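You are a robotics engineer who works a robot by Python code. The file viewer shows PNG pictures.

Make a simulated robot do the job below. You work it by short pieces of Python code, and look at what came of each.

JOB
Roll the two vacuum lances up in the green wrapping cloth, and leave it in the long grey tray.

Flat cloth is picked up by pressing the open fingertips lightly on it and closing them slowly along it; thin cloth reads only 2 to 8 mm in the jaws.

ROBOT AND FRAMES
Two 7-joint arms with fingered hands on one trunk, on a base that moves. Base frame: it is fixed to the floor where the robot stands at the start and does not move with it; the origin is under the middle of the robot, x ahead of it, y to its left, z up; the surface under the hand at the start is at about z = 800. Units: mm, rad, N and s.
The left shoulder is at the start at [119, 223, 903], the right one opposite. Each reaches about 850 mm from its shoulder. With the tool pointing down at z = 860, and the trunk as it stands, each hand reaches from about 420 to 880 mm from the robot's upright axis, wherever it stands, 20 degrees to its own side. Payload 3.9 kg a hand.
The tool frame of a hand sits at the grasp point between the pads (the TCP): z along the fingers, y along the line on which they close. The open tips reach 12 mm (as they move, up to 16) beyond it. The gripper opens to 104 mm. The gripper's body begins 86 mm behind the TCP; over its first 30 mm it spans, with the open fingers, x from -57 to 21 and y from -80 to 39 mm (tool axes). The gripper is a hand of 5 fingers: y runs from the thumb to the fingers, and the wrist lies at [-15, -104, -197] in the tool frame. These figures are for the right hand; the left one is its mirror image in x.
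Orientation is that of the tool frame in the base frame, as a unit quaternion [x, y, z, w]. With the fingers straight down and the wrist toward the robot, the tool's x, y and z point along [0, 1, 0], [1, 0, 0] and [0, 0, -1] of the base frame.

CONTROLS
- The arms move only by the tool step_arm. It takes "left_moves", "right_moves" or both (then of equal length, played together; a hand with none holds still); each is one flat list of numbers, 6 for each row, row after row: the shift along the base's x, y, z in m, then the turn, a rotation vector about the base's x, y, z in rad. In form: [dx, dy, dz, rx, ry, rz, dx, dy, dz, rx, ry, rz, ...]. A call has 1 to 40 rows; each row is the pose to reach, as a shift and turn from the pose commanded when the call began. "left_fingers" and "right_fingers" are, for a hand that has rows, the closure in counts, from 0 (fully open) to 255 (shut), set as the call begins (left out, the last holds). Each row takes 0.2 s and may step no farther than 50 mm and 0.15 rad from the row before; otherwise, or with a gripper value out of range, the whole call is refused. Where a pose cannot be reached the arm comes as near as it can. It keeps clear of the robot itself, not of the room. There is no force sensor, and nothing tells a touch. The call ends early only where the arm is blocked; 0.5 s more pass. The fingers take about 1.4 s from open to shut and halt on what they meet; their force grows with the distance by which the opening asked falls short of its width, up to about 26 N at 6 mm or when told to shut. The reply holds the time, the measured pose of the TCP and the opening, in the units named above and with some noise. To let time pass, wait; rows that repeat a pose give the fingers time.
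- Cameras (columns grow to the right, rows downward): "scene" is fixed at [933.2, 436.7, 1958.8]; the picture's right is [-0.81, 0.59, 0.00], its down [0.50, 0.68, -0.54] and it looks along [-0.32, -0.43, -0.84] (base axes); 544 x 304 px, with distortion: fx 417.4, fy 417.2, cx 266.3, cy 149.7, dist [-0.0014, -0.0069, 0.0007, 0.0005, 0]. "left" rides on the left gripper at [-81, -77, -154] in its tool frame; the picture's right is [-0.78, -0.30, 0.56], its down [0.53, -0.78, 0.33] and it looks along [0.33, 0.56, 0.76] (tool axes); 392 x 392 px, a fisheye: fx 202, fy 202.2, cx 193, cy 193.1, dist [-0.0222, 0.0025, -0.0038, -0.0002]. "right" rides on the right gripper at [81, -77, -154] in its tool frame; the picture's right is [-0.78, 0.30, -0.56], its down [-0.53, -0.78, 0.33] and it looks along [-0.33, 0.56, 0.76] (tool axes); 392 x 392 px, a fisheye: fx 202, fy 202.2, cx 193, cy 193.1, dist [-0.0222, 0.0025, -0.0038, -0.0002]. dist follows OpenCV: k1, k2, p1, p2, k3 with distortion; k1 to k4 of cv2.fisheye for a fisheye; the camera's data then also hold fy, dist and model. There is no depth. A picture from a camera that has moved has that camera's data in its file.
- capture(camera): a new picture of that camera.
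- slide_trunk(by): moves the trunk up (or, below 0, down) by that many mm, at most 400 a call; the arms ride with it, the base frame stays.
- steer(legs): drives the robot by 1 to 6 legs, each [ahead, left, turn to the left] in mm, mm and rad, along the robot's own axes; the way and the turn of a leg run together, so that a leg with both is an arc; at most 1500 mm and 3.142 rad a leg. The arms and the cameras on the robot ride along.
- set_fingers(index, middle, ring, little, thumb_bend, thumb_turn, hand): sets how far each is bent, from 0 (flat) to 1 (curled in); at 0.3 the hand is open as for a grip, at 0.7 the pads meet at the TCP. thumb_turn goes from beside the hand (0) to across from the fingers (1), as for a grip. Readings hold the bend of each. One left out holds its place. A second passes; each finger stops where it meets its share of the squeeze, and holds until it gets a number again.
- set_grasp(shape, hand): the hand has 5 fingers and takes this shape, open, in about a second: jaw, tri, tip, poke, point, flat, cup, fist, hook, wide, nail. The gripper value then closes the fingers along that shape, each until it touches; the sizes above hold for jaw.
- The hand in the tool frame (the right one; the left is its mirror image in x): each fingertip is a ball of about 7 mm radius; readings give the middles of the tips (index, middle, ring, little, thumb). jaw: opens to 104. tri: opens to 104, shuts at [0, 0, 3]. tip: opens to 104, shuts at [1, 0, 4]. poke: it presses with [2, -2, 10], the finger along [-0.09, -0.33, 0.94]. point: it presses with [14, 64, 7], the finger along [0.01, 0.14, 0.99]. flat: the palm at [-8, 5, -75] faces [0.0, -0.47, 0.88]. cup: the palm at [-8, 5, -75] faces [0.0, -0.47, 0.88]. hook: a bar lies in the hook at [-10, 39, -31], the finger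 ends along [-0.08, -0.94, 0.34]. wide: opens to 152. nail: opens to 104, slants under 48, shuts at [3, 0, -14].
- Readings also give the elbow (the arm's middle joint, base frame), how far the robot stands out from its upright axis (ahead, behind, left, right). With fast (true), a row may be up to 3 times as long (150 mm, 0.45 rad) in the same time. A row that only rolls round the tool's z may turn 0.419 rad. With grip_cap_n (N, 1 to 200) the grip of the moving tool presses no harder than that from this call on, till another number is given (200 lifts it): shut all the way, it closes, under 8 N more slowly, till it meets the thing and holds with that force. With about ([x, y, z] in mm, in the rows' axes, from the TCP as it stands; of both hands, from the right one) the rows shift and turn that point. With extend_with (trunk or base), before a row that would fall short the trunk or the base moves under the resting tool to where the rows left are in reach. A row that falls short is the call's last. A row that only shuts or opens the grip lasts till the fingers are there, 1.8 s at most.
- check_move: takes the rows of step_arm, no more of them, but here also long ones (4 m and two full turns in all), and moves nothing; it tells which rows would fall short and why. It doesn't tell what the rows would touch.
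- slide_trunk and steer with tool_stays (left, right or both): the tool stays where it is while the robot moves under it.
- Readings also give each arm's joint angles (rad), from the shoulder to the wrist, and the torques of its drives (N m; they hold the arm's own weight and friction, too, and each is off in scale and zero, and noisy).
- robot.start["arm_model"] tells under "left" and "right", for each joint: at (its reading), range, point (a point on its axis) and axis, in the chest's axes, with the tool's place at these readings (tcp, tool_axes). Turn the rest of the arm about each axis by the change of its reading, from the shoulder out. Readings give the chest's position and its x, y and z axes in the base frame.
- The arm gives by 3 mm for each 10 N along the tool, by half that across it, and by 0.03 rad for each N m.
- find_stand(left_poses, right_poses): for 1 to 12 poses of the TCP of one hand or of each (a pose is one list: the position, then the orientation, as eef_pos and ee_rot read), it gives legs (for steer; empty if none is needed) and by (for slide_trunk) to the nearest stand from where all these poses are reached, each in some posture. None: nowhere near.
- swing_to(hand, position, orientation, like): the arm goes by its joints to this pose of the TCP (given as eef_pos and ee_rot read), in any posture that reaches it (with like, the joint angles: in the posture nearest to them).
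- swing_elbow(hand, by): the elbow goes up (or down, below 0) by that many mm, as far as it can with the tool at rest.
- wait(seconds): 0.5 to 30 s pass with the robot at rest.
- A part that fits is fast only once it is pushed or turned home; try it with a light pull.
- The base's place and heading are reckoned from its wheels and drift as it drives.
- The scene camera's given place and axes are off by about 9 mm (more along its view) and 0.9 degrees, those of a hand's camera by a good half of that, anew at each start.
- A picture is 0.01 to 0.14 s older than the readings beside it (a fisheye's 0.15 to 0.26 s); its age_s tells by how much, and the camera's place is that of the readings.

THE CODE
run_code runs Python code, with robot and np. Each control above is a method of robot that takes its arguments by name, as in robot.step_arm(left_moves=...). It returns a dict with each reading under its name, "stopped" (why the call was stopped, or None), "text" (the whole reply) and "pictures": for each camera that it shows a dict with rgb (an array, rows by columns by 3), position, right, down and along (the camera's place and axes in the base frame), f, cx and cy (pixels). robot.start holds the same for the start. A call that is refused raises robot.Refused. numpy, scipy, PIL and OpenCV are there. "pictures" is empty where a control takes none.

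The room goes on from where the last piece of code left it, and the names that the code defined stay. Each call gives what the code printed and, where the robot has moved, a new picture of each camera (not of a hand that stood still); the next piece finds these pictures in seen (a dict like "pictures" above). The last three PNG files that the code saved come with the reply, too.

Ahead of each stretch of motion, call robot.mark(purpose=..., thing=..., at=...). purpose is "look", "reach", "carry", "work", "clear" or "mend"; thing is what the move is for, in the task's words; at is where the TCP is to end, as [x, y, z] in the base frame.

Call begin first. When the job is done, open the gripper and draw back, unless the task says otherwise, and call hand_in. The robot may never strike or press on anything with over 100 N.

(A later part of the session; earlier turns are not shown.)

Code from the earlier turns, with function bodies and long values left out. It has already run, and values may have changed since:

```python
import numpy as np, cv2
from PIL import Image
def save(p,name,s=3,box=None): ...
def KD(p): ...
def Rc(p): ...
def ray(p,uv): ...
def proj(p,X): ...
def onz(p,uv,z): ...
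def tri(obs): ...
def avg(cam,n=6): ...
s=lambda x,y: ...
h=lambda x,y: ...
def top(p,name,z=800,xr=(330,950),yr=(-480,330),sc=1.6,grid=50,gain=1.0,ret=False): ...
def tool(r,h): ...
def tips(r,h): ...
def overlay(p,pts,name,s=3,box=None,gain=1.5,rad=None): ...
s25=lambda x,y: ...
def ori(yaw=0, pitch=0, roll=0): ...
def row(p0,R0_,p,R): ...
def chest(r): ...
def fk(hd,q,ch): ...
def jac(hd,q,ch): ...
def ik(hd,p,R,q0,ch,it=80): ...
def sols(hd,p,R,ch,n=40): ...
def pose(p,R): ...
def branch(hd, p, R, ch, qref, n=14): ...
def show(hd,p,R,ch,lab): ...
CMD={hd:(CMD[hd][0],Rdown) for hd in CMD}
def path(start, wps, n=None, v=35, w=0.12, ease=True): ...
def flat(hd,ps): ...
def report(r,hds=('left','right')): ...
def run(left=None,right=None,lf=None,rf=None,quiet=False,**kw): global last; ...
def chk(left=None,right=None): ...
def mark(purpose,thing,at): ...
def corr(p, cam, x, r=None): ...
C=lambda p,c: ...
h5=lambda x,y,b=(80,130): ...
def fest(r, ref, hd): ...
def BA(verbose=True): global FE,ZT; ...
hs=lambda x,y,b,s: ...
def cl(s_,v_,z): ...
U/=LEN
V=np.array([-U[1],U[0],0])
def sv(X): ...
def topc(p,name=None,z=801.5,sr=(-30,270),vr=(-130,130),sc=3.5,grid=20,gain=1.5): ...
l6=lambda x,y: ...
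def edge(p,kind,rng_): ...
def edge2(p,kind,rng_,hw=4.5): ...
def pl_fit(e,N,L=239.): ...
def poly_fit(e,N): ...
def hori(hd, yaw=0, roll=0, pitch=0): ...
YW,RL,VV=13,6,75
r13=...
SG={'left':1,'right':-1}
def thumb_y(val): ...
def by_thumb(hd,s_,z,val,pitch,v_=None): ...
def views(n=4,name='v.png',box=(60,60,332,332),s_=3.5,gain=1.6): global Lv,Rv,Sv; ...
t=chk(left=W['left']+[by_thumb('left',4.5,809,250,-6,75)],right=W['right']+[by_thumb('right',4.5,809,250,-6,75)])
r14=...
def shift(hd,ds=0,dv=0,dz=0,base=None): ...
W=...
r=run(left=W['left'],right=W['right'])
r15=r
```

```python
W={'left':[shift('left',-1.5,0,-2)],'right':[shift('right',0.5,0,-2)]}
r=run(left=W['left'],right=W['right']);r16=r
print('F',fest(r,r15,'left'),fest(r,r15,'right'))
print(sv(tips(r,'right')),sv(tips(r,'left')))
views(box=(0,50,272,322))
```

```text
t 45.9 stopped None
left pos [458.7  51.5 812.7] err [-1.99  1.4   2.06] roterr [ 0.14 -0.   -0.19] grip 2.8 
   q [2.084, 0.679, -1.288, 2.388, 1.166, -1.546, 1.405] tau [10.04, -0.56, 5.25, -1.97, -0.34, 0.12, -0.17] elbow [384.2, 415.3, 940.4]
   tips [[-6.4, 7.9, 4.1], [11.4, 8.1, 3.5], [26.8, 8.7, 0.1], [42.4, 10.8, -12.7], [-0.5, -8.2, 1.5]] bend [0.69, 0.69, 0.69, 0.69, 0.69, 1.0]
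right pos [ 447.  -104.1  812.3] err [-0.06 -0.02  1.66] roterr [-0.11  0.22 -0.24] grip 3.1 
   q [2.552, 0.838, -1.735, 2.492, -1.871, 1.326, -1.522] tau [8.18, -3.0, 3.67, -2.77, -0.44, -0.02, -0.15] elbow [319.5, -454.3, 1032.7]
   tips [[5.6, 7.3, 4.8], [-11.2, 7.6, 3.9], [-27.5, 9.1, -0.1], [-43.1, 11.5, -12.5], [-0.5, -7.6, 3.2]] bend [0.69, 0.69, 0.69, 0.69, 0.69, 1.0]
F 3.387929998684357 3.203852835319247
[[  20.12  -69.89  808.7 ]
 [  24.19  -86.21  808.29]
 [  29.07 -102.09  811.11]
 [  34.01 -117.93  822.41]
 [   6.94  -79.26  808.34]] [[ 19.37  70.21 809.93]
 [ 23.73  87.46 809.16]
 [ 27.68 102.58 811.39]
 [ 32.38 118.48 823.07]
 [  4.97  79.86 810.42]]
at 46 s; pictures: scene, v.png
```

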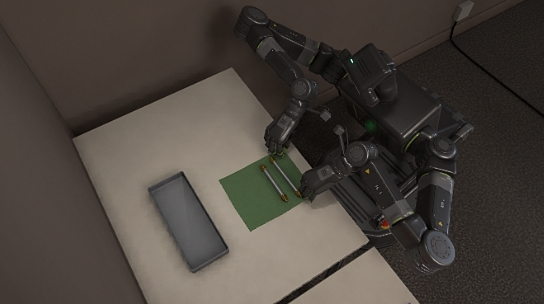

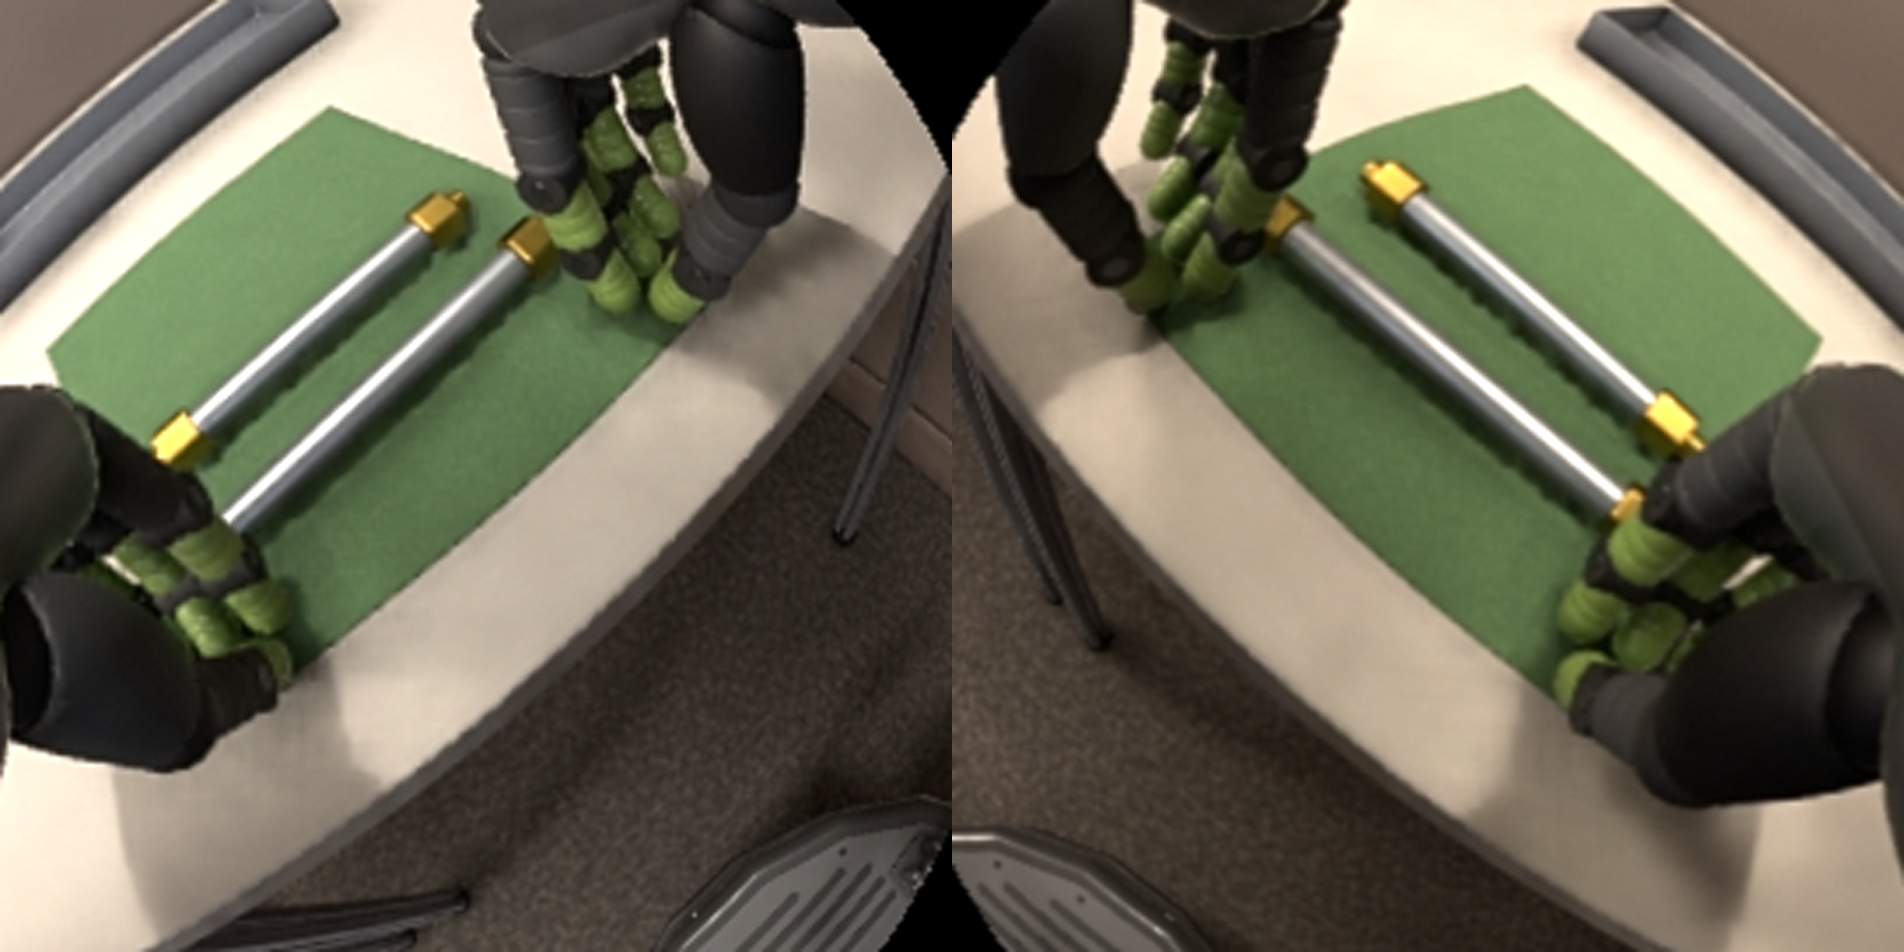

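```python
W={hd:[shift(hd,1,-1,0.4),shift(hd,2,-2,0.8),shift(hd,2,-2,0.8)] for hd in SG}
mark('mend','long vacuum lance',W['right'][-1][0])
r=run(left=W['left'],right=W['right'],lf=205,rf=205);r17=r
print('F',fest(r,r15,'left'),fest(r,r15,'right'))
print(sv(tips(r,'right')),sv(tips(r,'left')))
views(box=(0,50,272,322))
def tops(z=811,sr=(-40,160),name='t.png',sc=3):
    Image.fromarray(np.hstack([topc(Lv,z=z,sc=sc,sr=sr),topc(Rv,z=z,sc=sc,sr=sr)])).save(name)
tops()
```

```text
t 47.1 stopped None
left pos [463.6  48.  813.2] err [1.08 0.06 1.76] roterr [ 0.08  0.1  -0.11] grip 24.9 
   q [2.086, 0.668, -1.288, 2.374, 1.168, -1.548, 1.403] tau [10.31, -1.15, 4.99, -1.58, -0.25, 0.02, -0.2] elbow [385.6, 408.2, 941.5]
   tips [[-5.4, 16.7, 3.9], [10.8, 17.0, 4.9], [26.6, 17.0, 0.0], [43.2, 19.2, -12.1], [-0.3, -22.2, 3.5]] bend [0.62, 0.62, 0.62, 0.62, 0.58, 1.0]
right pos [ 450.2 -102.2  814.3] err [0.99 0.05 2.86] roterr [ 0.05  0.24 -0.32] grip 23.8 
   q [2.55, 0.831, -1.733, 2.48, -1.868, 1.326, -1.525] tau [8.12, -2.28, 3.27, -1.78, 0.05, 0.04, -0.22] elbow [319.5, -452.7, 1030.1]
   tips [[5.9, 17.1, 4.1], [-11.0, 17.1, 3.5], [-28.4, 17.0, -0.4], [-42.9, 19.9, -11.0], [-0.1, -21.4, 2.2]] bend [0.62, 0.62, 0.62, 0.62, 0.59, 1.0]
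F 4.261626878702407 6.726944512700265
[[  32.55  -65.36  812.39]
 [  36.36  -81.82  811.6 ]
 [  39.92  -99.12  814.03]
 [  45.22 -113.64  823.64]
 [  -3.6   -79.83  810.01]] [[ 33.29  66.12 811.43]
 [ 37.47  81.64 809.18]
 [ 40.8   97.44 812.77]
 [ 45.88 114.24 823.67]
 [ -3.23  79.93 807.54]]
at 47 s; pictures: scene, right, left, v.png, t.png
```

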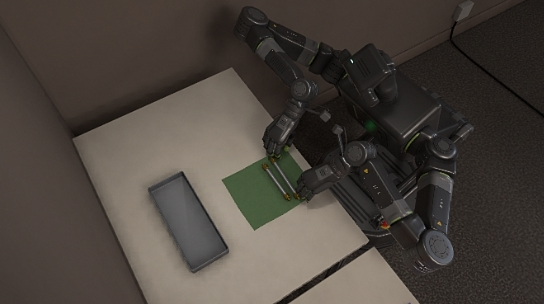

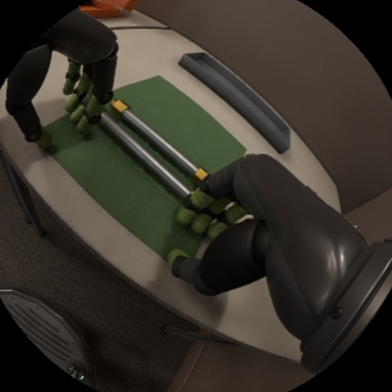

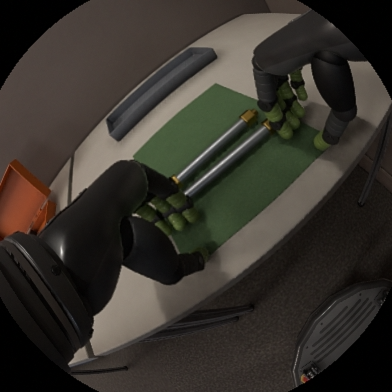

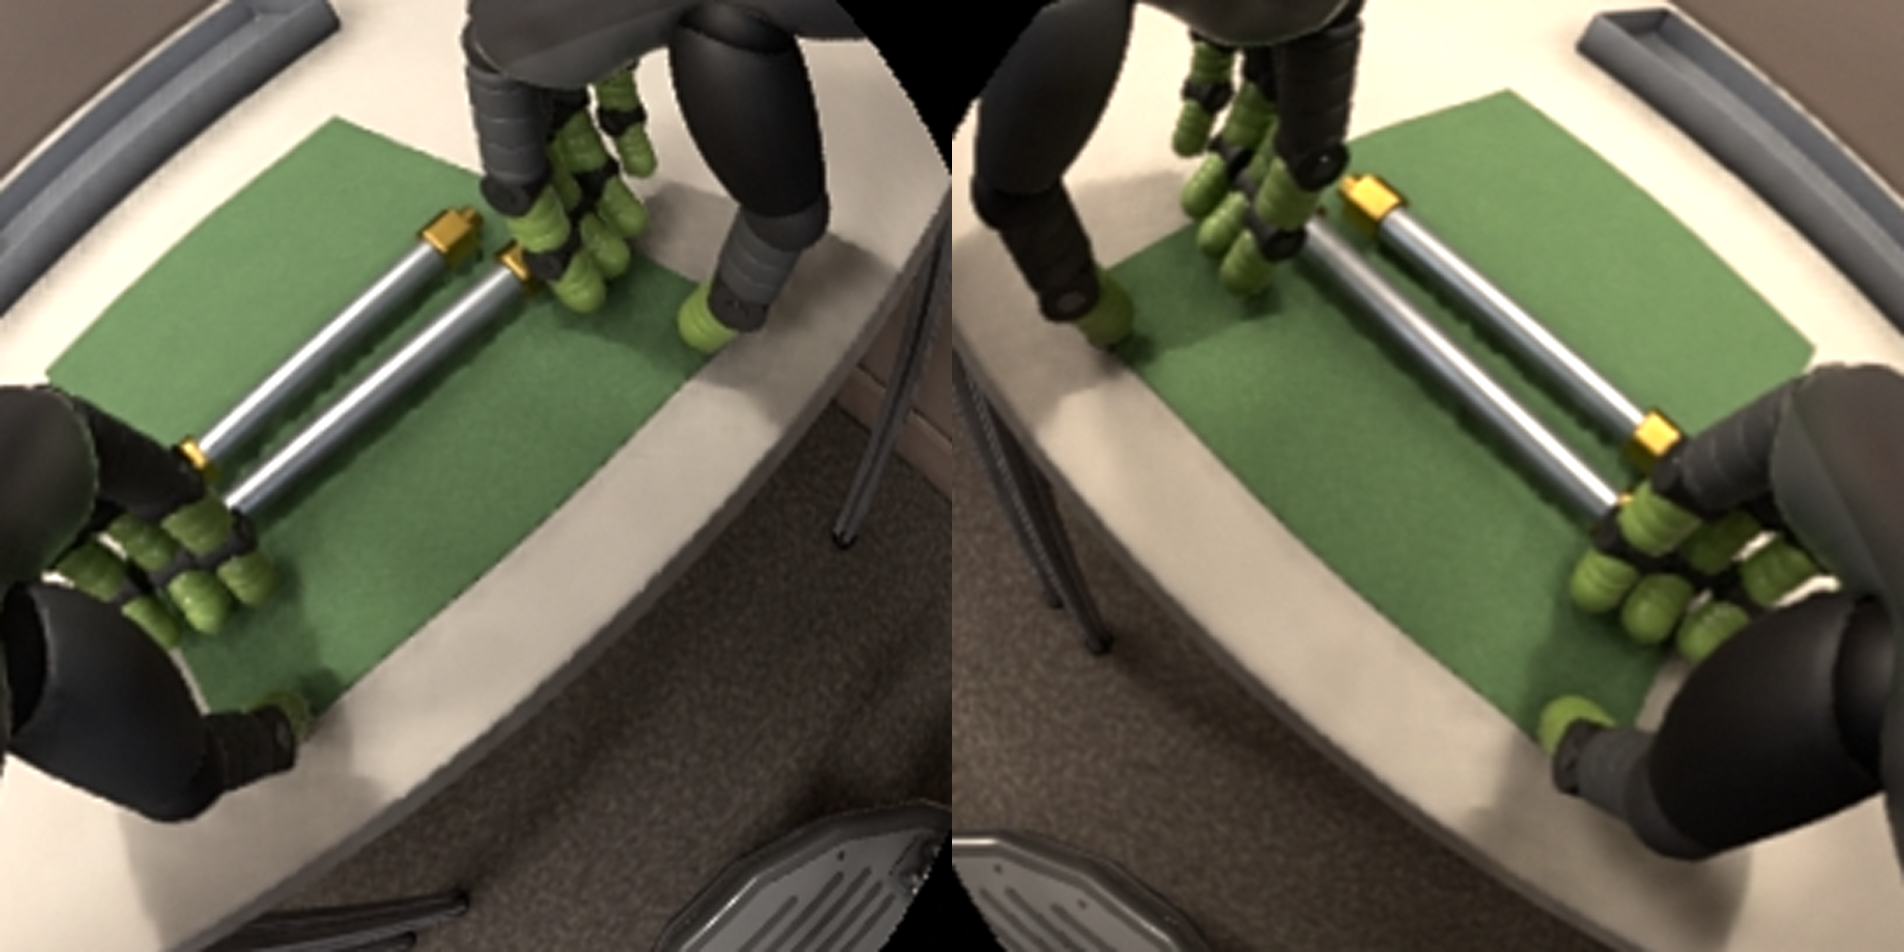

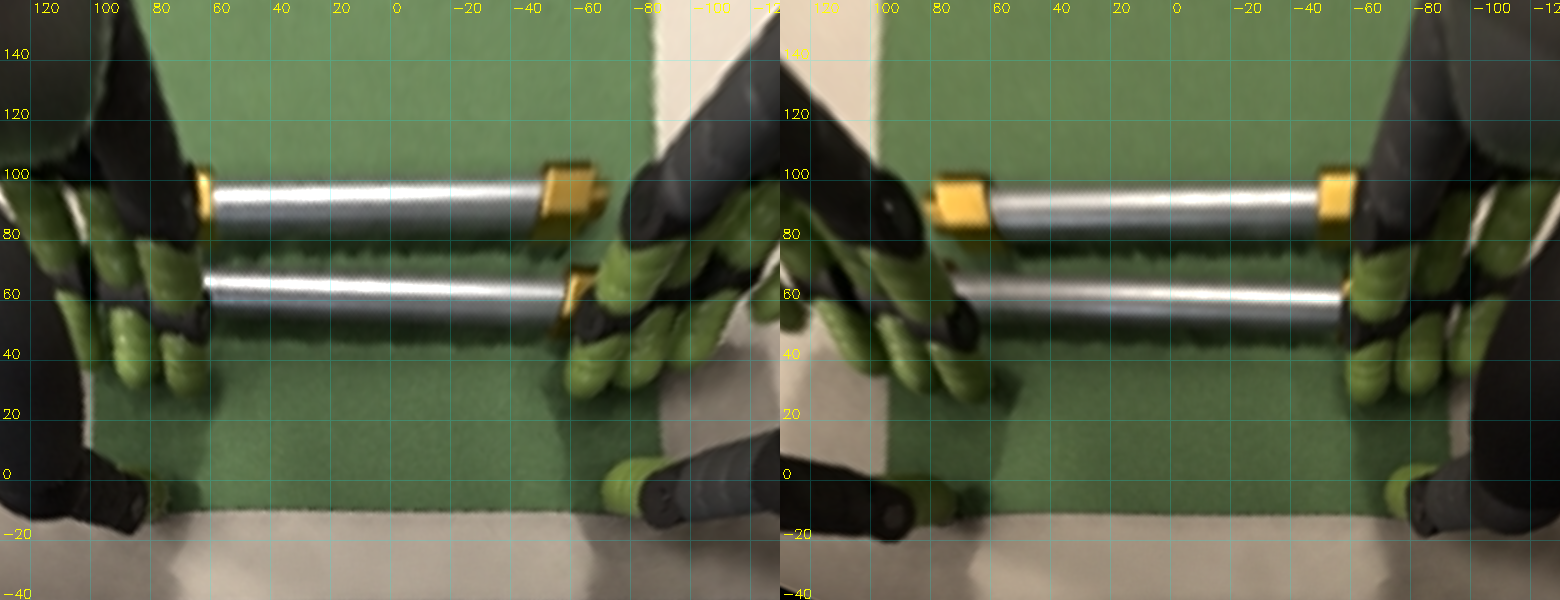

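```python
W={'left':[shift('left',1,-1,0.5),shift('left',2,-1.5,0.9),shift('left',2,-1.5,0.9)],'right':[shift('right',2,-1,0.8),shift('right',4,-1.5,1.5),shift('right',4,-1.5,1.5)]}
mark('mend','long vacuum lance',W['right'][-1][0])
r=run(left=W['left'],right=W['right'],lf=160,rf=160);r18=r
print('F',fest(r,r15,'left'),fest(r,r15,'right'))
print(sv(tips(r,'right')),sv(tips(r,'left')))
views(box=(0,50,272,322));tops()
```

```text
t 48.2 stopped None
left pos [464.   46.4 813.8] err [-0.39  0.11  1.46] roterr [0.09 0.26 0.04] grip 41.1 
   q [2.087, 0.661, -1.288, 2.365, 1.168, -1.548, 1.401] tau [9.73, -1.09, 4.74, -1.11, -0.32, -0.03, -0.14] elbow [386.1, 407.4, 942.9]
   tips [[-5.4, 25.9, 3.7], [11.1, 26.5, 3.7], [27.6, 26.6, -0.4], [43.2, 29.3, -12.2], [0.0, -29.7, 3.7]] bend [0.55, 0.55, 0.55, 0.55, 0.51, 1.0]
right pos [ 454.7 -101.1  815.9] err [ 1.38 -0.02  2.96] roterr [-0.03  0.31 -0.4 ] grip 42.1 
   q [2.548, 0.824, -1.731, 2.464, -1.866, 1.323, -1.532] tau [8.57, -3.0, 3.55, -1.48, -0.2, 0.23, -0.17] elbow [317.9, -450.4, 1031.9]
   tips [[6.1, 25.6, 3.8], [-11.9, 26.5, 4.1], [-27.9, 26.7, 0.0], [-43.3, 29.3, -12.6], [0.1, -31.8, 2.6]] bend [0.55, 0.56, 0.55, 0.55, 0.52, 1.0]
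F 4.199173734607316 5.244845280131332
[[  45.15  -61.9   815.09]
 [  50.12  -79.15  813.43]
 [  53.62  -95.05  816.22]
 [  58.67 -110.69  827.72]
 [  -9.33  -80.38  810.26]] [[ 42.74  62.56 813.08]
 [ 47.16  78.41 811.81]
 [ 50.78  94.8  814.56]
 [ 56.12 110.5  825.27]
 [ -9.92  80.26 807.25]]
at 48 s; pictures: scene, right, left, v.png, t.png
```

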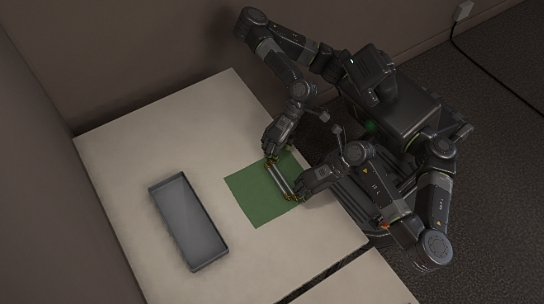

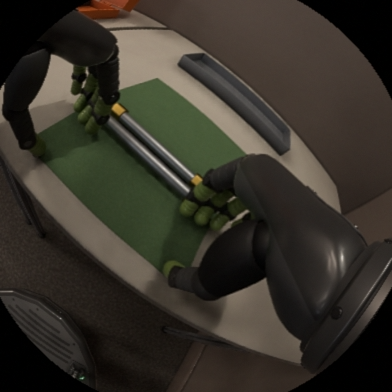

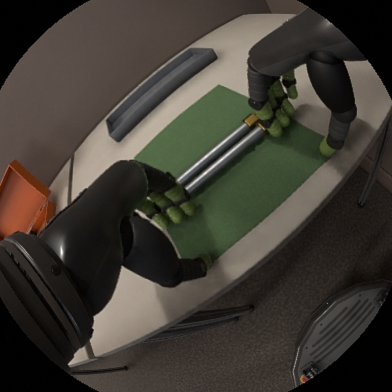

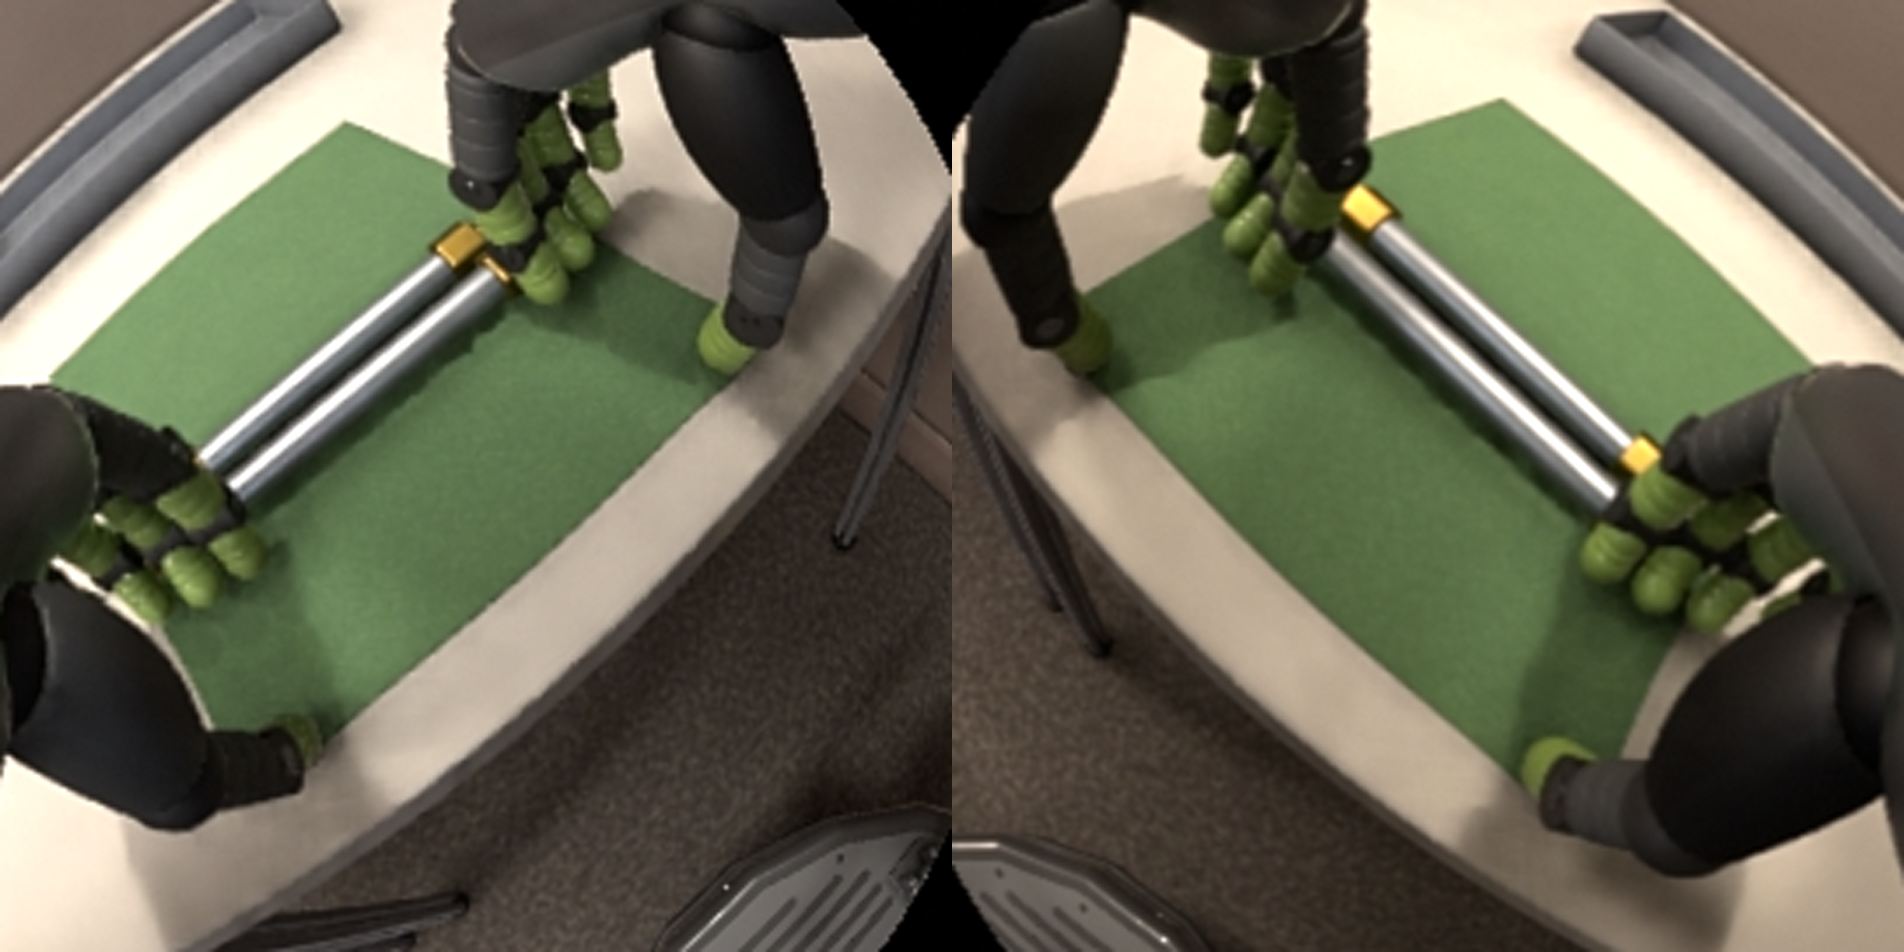

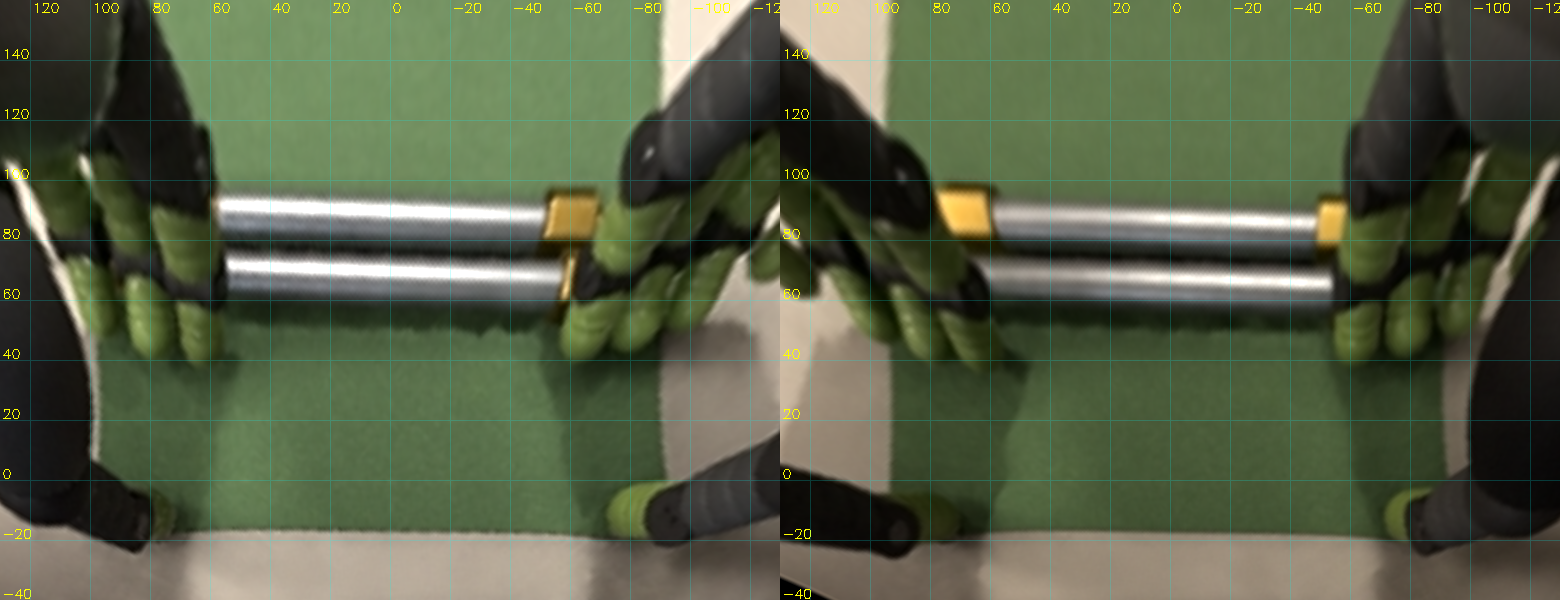

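```python
print({hd:sv(CMD[hd][0]) for hd in SG})
def hp(hd,s_,v_,z,pitch,yaw=None,roll=None): return (cl(s_,SG[hd]*v_,z),hori(hd,YW if yaw is None else yaw,RL if roll is None else roll,pitch))
S_={'left':16.0,'right':17.5};V_={'left':73.5,'right':73.5}
W={hd:path(CMD[hd],[hp(hd,S_[hd]+1,V_[hd],812.3,-4.5),hp(hd,S_[hd],V_[hd],810.1,-2.2)],n=4,ease=False) for hd in SG}
mark('reach','green wrapping cloth',W['right'][-1][0])
r=run(left=W['left'],right=W['right'],lf=175,rf=175);r19=r
print('F',fest(r,r15,'left'),fest(r,r15,'right'))
print(sv(tips(r,'right')),sv(tips(r,'left')))
views(box=(0,50,272,322))
```

```text
{'left': array([ 19.  ,  73.89, 812.34]), 'right': array([ 20.  , -73.89, 812.94])}
t 49.8 stopped None
left pos [461.   46.  812.6] err [-0.37 -0.14  2.5 ] roterr [-0.03 -0.25  0.29] grip 33.6 
   q [2.084, 0.656, -1.278, 2.334, 1.229, -1.55, 1.388] tau [10.18, -1.17, 4.64, -1.48, -0.07, -0.01, -0.19] elbow [387.1, 408.4, 938.0]
   tips [[-6.2, 22.4, 4.5], [11.6, 24.3, 3.1], [26.9, 23.3, 0.3], [43.7, 25.9, -11.5], [0.1, -24.3, 2.7]] bend [0.58, 0.58, 0.57, 0.58, 0.58, 1.0]
right pos [ 452.5 -101.1  812.9] err [ 1.64 -0.61  2.8 ] roterr [ 0.12 -0.12 -0.07] grip 31.8 
   q [2.538, 0.827, -1.724, 2.433, -1.803, 1.309, -1.573] tau [7.55, -3.02, 3.29, -2.12, -0.17, 0.06, -0.09] elbow [320.3, -452.7, 1027.2]
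   tips [[6.4, 23.2, 4.7], [-11.6, 23.3, 3.9], [-27.8, 24.0, 0.1], [-42.8, 26.0, -11.6], [0.0, -22.7, 3.3]] bend [0.57, 0.58, 0.58, 0.58, 0.58, 1.0]
F 5.809242790418988 5.7072144246565735
[[  40.41  -62.09  809.77]
 [  44.57  -79.6   808.81]
 [  48.86  -95.54  811.04]
 [  54.01 -110.84  821.29]
 [  -2.87  -78.71  808.72]] [[ 36.18  61.92 809.65]
 [ 41.98  78.92 809.43]
 [ 44.36  94.27 810.72]
 [ 50.41 111.2  820.97]
 [ -7.96  78.5  808.89]]
at 50 s; pictures: scene, right, left, v.png
```

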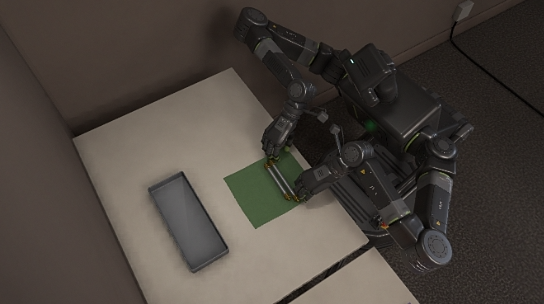

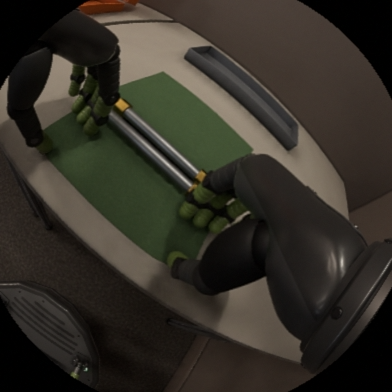

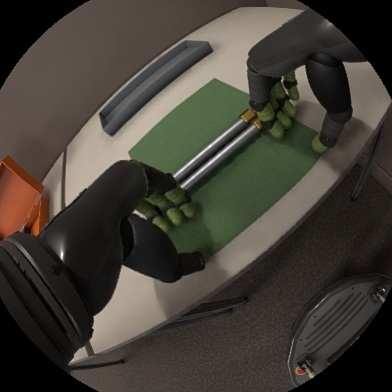

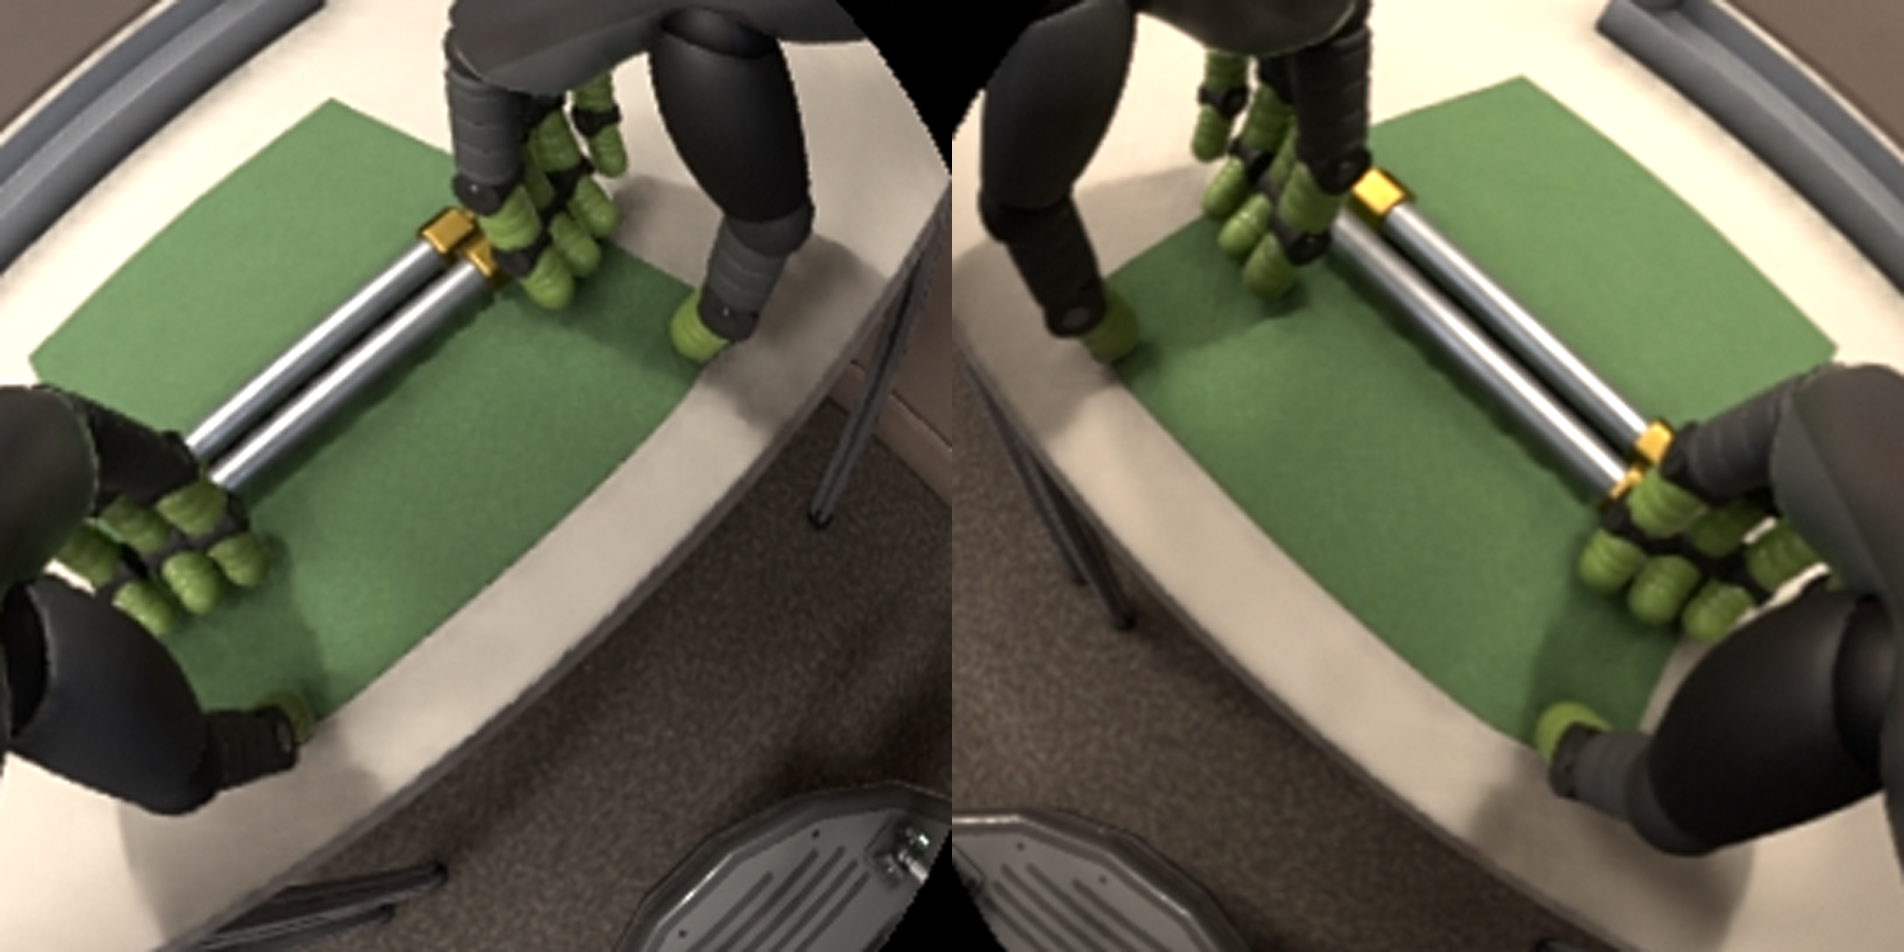

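```python
mark('reach','green wrapping cloth',CMD['right'][0])
for val,pt,z in((200,-2.8,810.4),(225,-3.8,810.6)):
    W={hd:[hp(hd,S_[hd],V_[hd]+1,z,pt)]*2 for hd in SG}
    r=run(left=W['left'],right=W['right'],lf=val,rf=val,quiet=True)
    print('F',fest(r,r15,'left'),fest(r,r15,'right'),r['left_grip_width'],r['right_grip_width'],r['t'])
print(sv(tips(r,'right')),sv(tips(r,'left')))
views(box=(0,50,272,322))
```

```text
F 1.2937348111427935 1.7220435552190085 21.1 17.6 51.1
F 0.09007575624640488 1.5060275268525274 8.8 10.8 52.0
[[  23.38  -64.87  810.3 ]
 [  27.88  -81.29  808.7 ]
 [  30.02  -99.1   810.37]
 [  33.97 -114.28  820.55]
 [   9.17  -74.38  811.02]] [[ 24.8   65.7  808.09]
 [ 26.36  83.05 807.77]
 [ 27.57  99.27 808.87]
 [ 32.76 114.13 819.83]
 [ 10.79  74.47 811.24]]
at 52 s; pictures: scene, right, left, v.png
```

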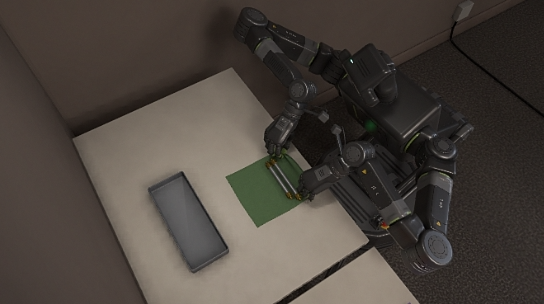

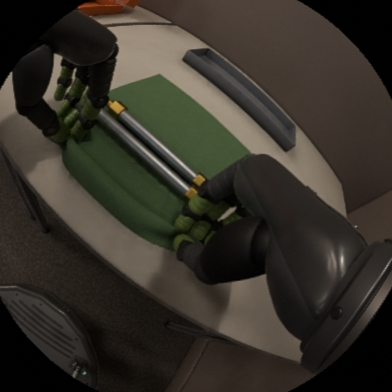

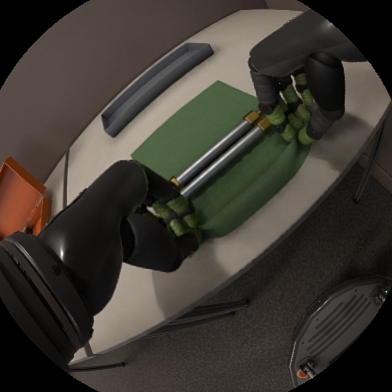

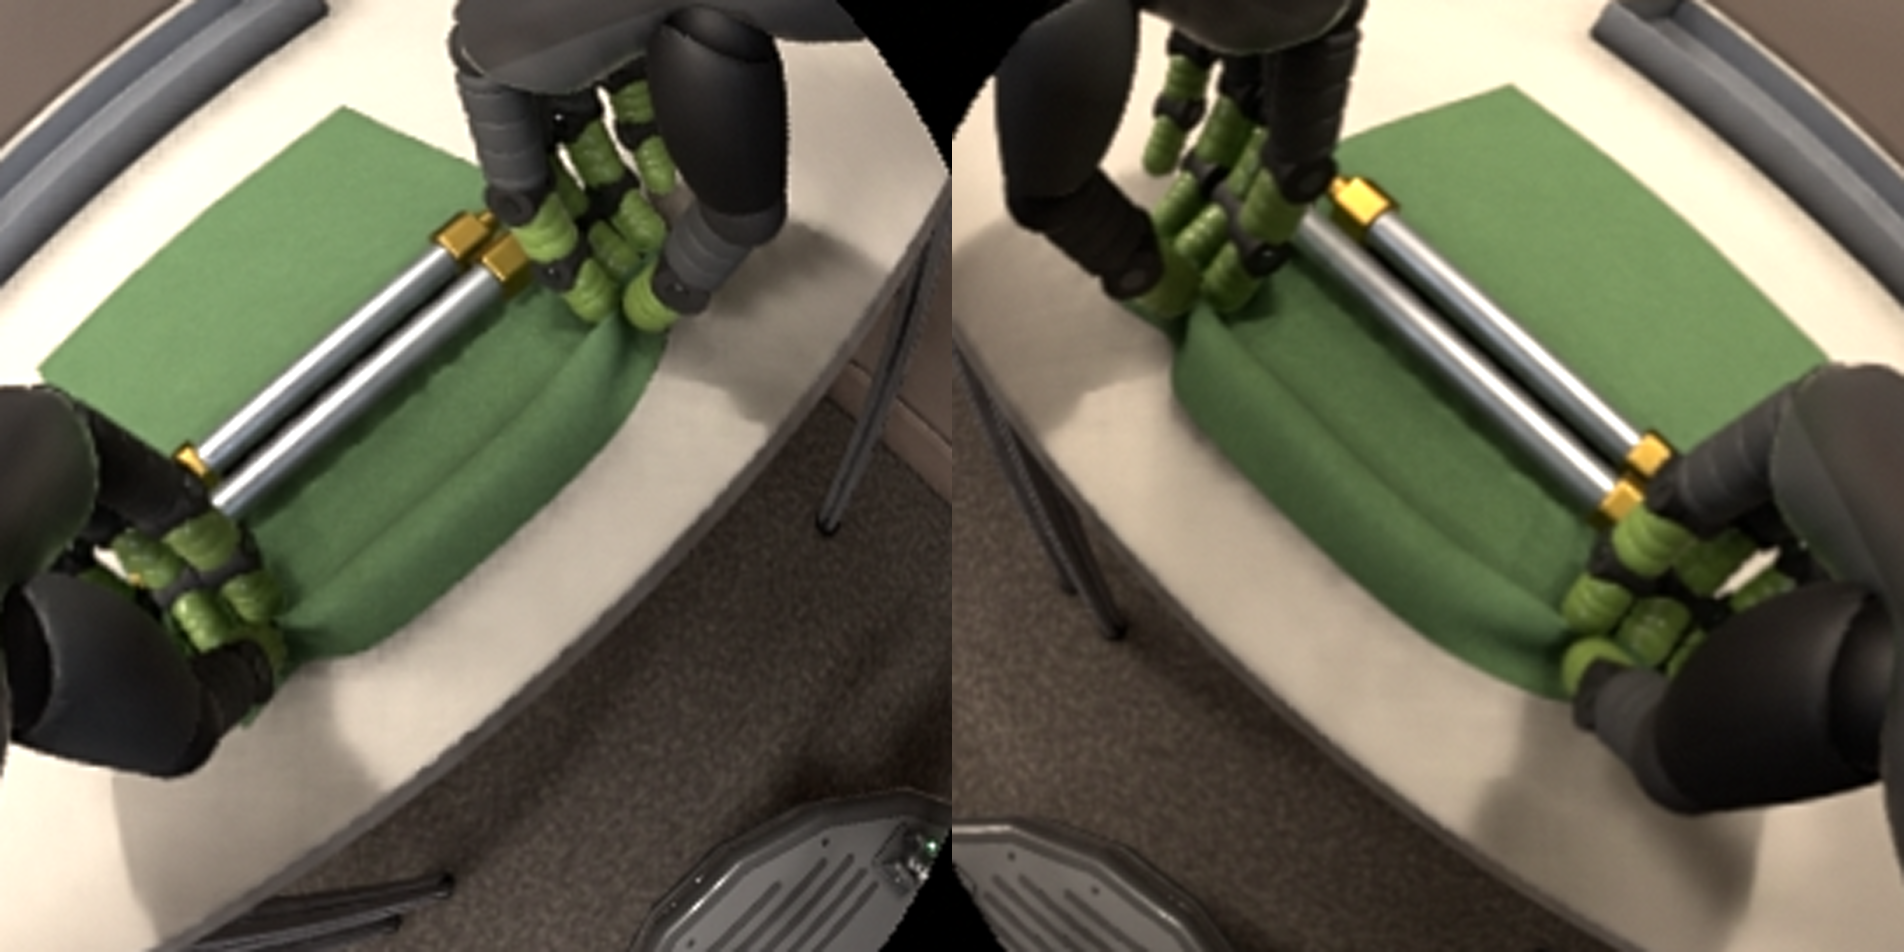

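```python
W={hd:[hp(hd,S_[hd],V_[hd]+1.5,810.0,-5)]*4 for hd in SG}
r=run(left=W['left'],right=W['right'],lf=255,rf=255);r20=r
print('F',fest(r,r15,'left'),fest(r,r15,'right'))
print(sv(tips(r,'right')),sv(tips(r,'left')))
views(box=(0,50,272,322))
```

```text
t 53.6 stopped None
left pos [461.   47.4 811.2] err [-0.49 -0.24  1.2 ] roterr [-0.15  0.28 -0.02] grip 0.6 
   q [2.077, 0.665, -1.285, 2.368, 1.178, -1.548, 1.405] tau [10.83, -0.68, 5.21, -1.84, -0.34, -0.18, -0.15] elbow [384.6, 409.7, 937.3]
   tips [[-9.4, 6.4, 3.0], [10.7, 6.7, 2.9], [26.9, 2.1, 1.9], [43.2, 3.2, -12.4], [1.4, -0.5, 0.0]] bend [0.7, 0.7, 0.71, 0.71, 0.71, 1.0]
right pos [ 450.9 -101.6  810.9] err [0.16 0.38 0.9 ] roterr [-0.03  0.12  0.04] grip 3.1 
   q [2.536, 0.829, -1.728, 2.47, -1.862, 1.321, -1.536] tau [9.11, -2.64, 4.17, -2.16, -0.49, 0.22, -0.11] elbow [320.7, -448.1, 1028.6]
   tips [[1.9, 8.4, 3.9], [-10.6, 6.2, 2.8], [-28.4, 3.5, 0.0], [-43.3, 4.9, -12.7], [-2.0, -2.8, 0.5]] bend [0.69, 0.71, 0.71, 0.71, 0.69, 1.0]
F 4.070831788832098 2.9547038303667965
[[  25.58  -70.47  807.88]
 [  26.29  -83.19  807.74]
 [  27.63 -101.33  808.79]
 [  31.68 -116.74  820.26]
 [  15.41  -77.12  810.  ]] [[ 19.74  63.86 809.57]
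 [ 24.69  83.28 807.92]
 [ 23.92 100.11 807.1 ]
 [ 27.93 117.15 819.94]
 [ 15.37  76.19 811.04]]
at 54 s; pictures: scene, right, left, v.png
```

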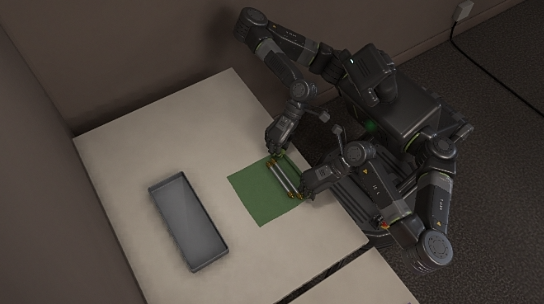

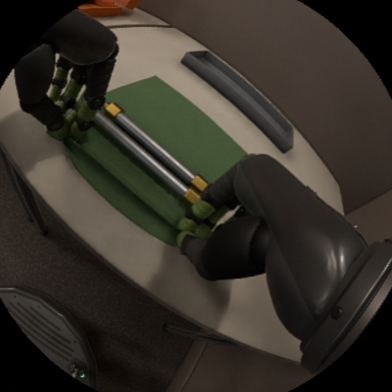

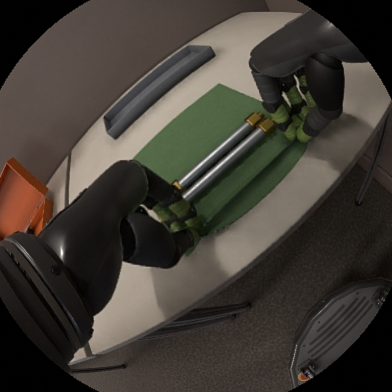

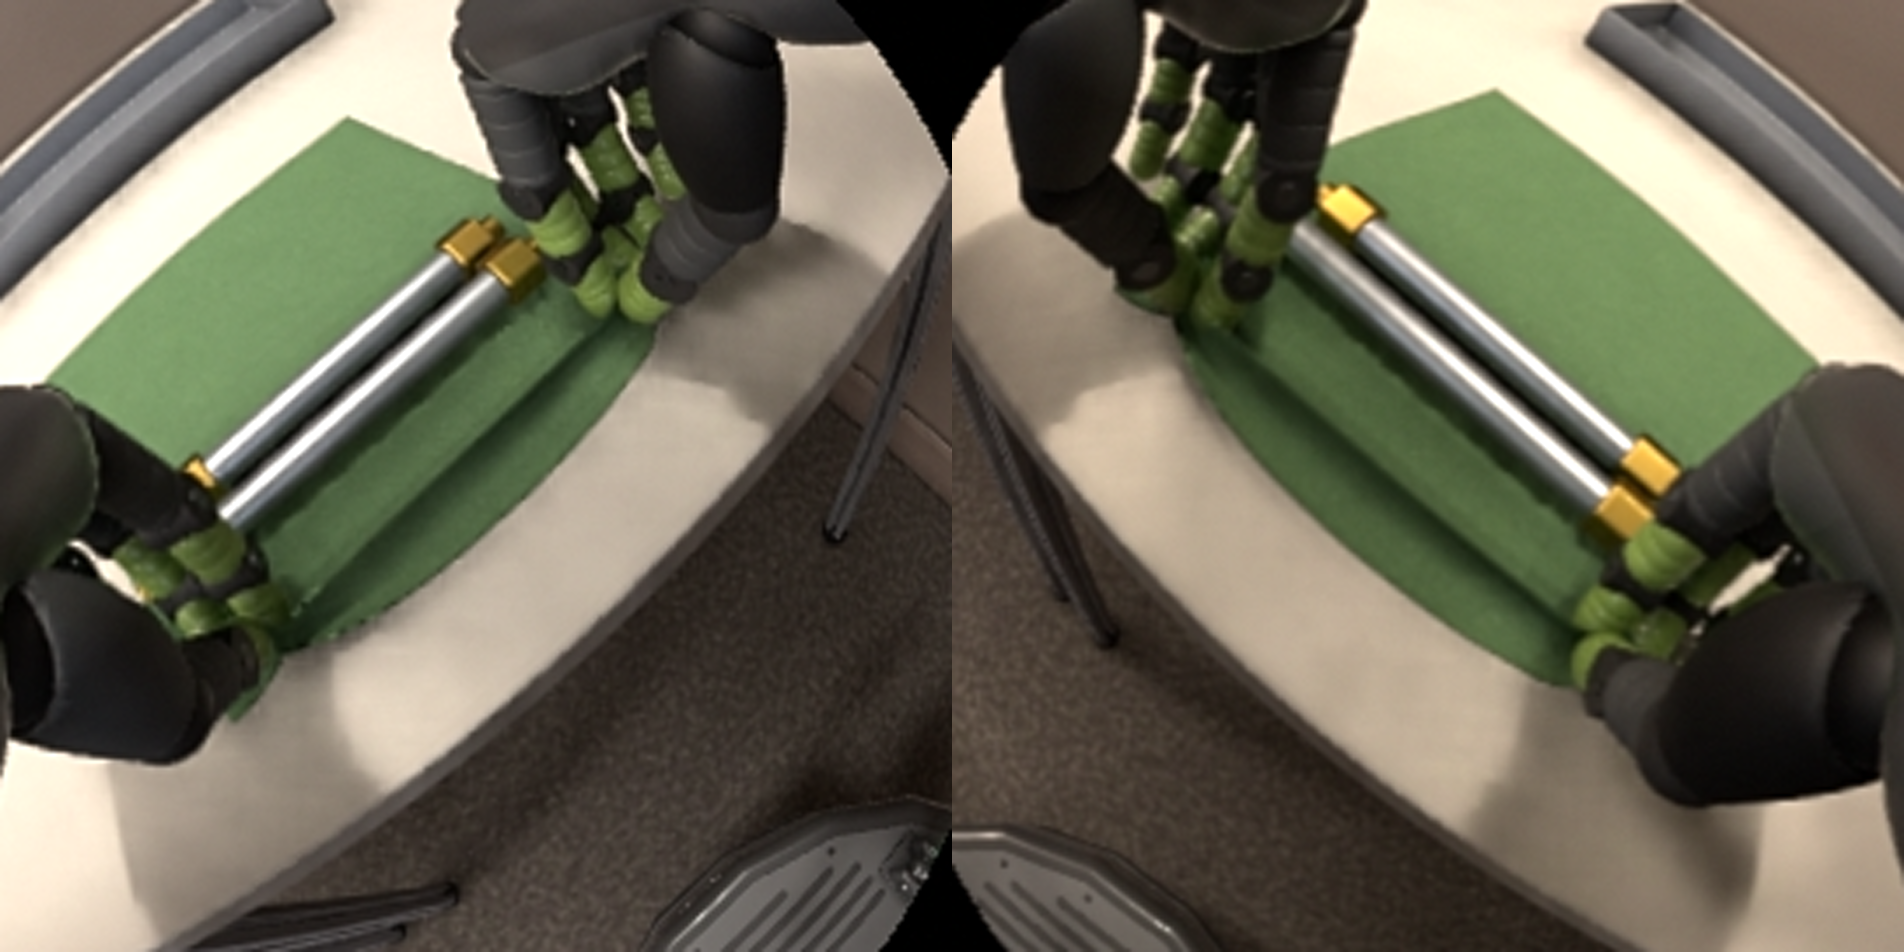

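```python
W={hd:path(CMD[hd],[hp(hd,S_[hd]+2,75,822,-3),hp(hd,25,75,835,0)],n=6) for hd in SG}
mark('work','green wrapping cloth',W['right'][-1][0])
r=run(left=W['left'],right=W['right']);r21=r
views(box=(0,50,272,322));tops(z=810,sr=(-40,240),sc=3)
```

```text
t 55.7 stopped None
left pos [470.1  46.  837. ] err [-0.36 -0.9   2.  ] roterr [-0.02 -0.19  0.01] grip 0.1 
   q [2.11, 0.646, -1.239, 2.25, 1.319, -1.56, 1.321] tau [12.04, -0.89, 6.89, -2.36, -0.73, 0.22, -0.15] elbow [389.5, 405.2, 951.2]
   tips [[-6.8, 6.0, 3.5], [10.6, 6.7, 4.0], [26.9, -1.4, 0.1], [42.7, 2.6, -12.3], [1.9, -1.5, 0.3]] bend [0.7, 0.7, 0.72, 0.71, 0.72, 1.0]
right pos [ 459.4 -102.9  835.5] err [ 1.19 -0.3   0.5 ] roterr [-0.22 -0.21  0.04] grip 0.0 
   q [2.571, 0.833, -1.698, 2.354, -1.688, 1.311, -1.67] tau [10.11, -2.69, 5.04, -3.1, -0.74, -0.06, -0.1] elbow [311.0, -452.0, 1035.7]
   tips [[6.2, 8.1, 4.4], [-11.2, 4.7, 1.5], [-27.3, 0.8, -0.6], [-42.7, 2.5, -11.9], [1.4, -1.9, 1.5]] bend [0.68, 0.71, 0.71, 0.72, 0.71, 1.0]
at 56 s; pictures: scene, right, left, v.png, t.png
```

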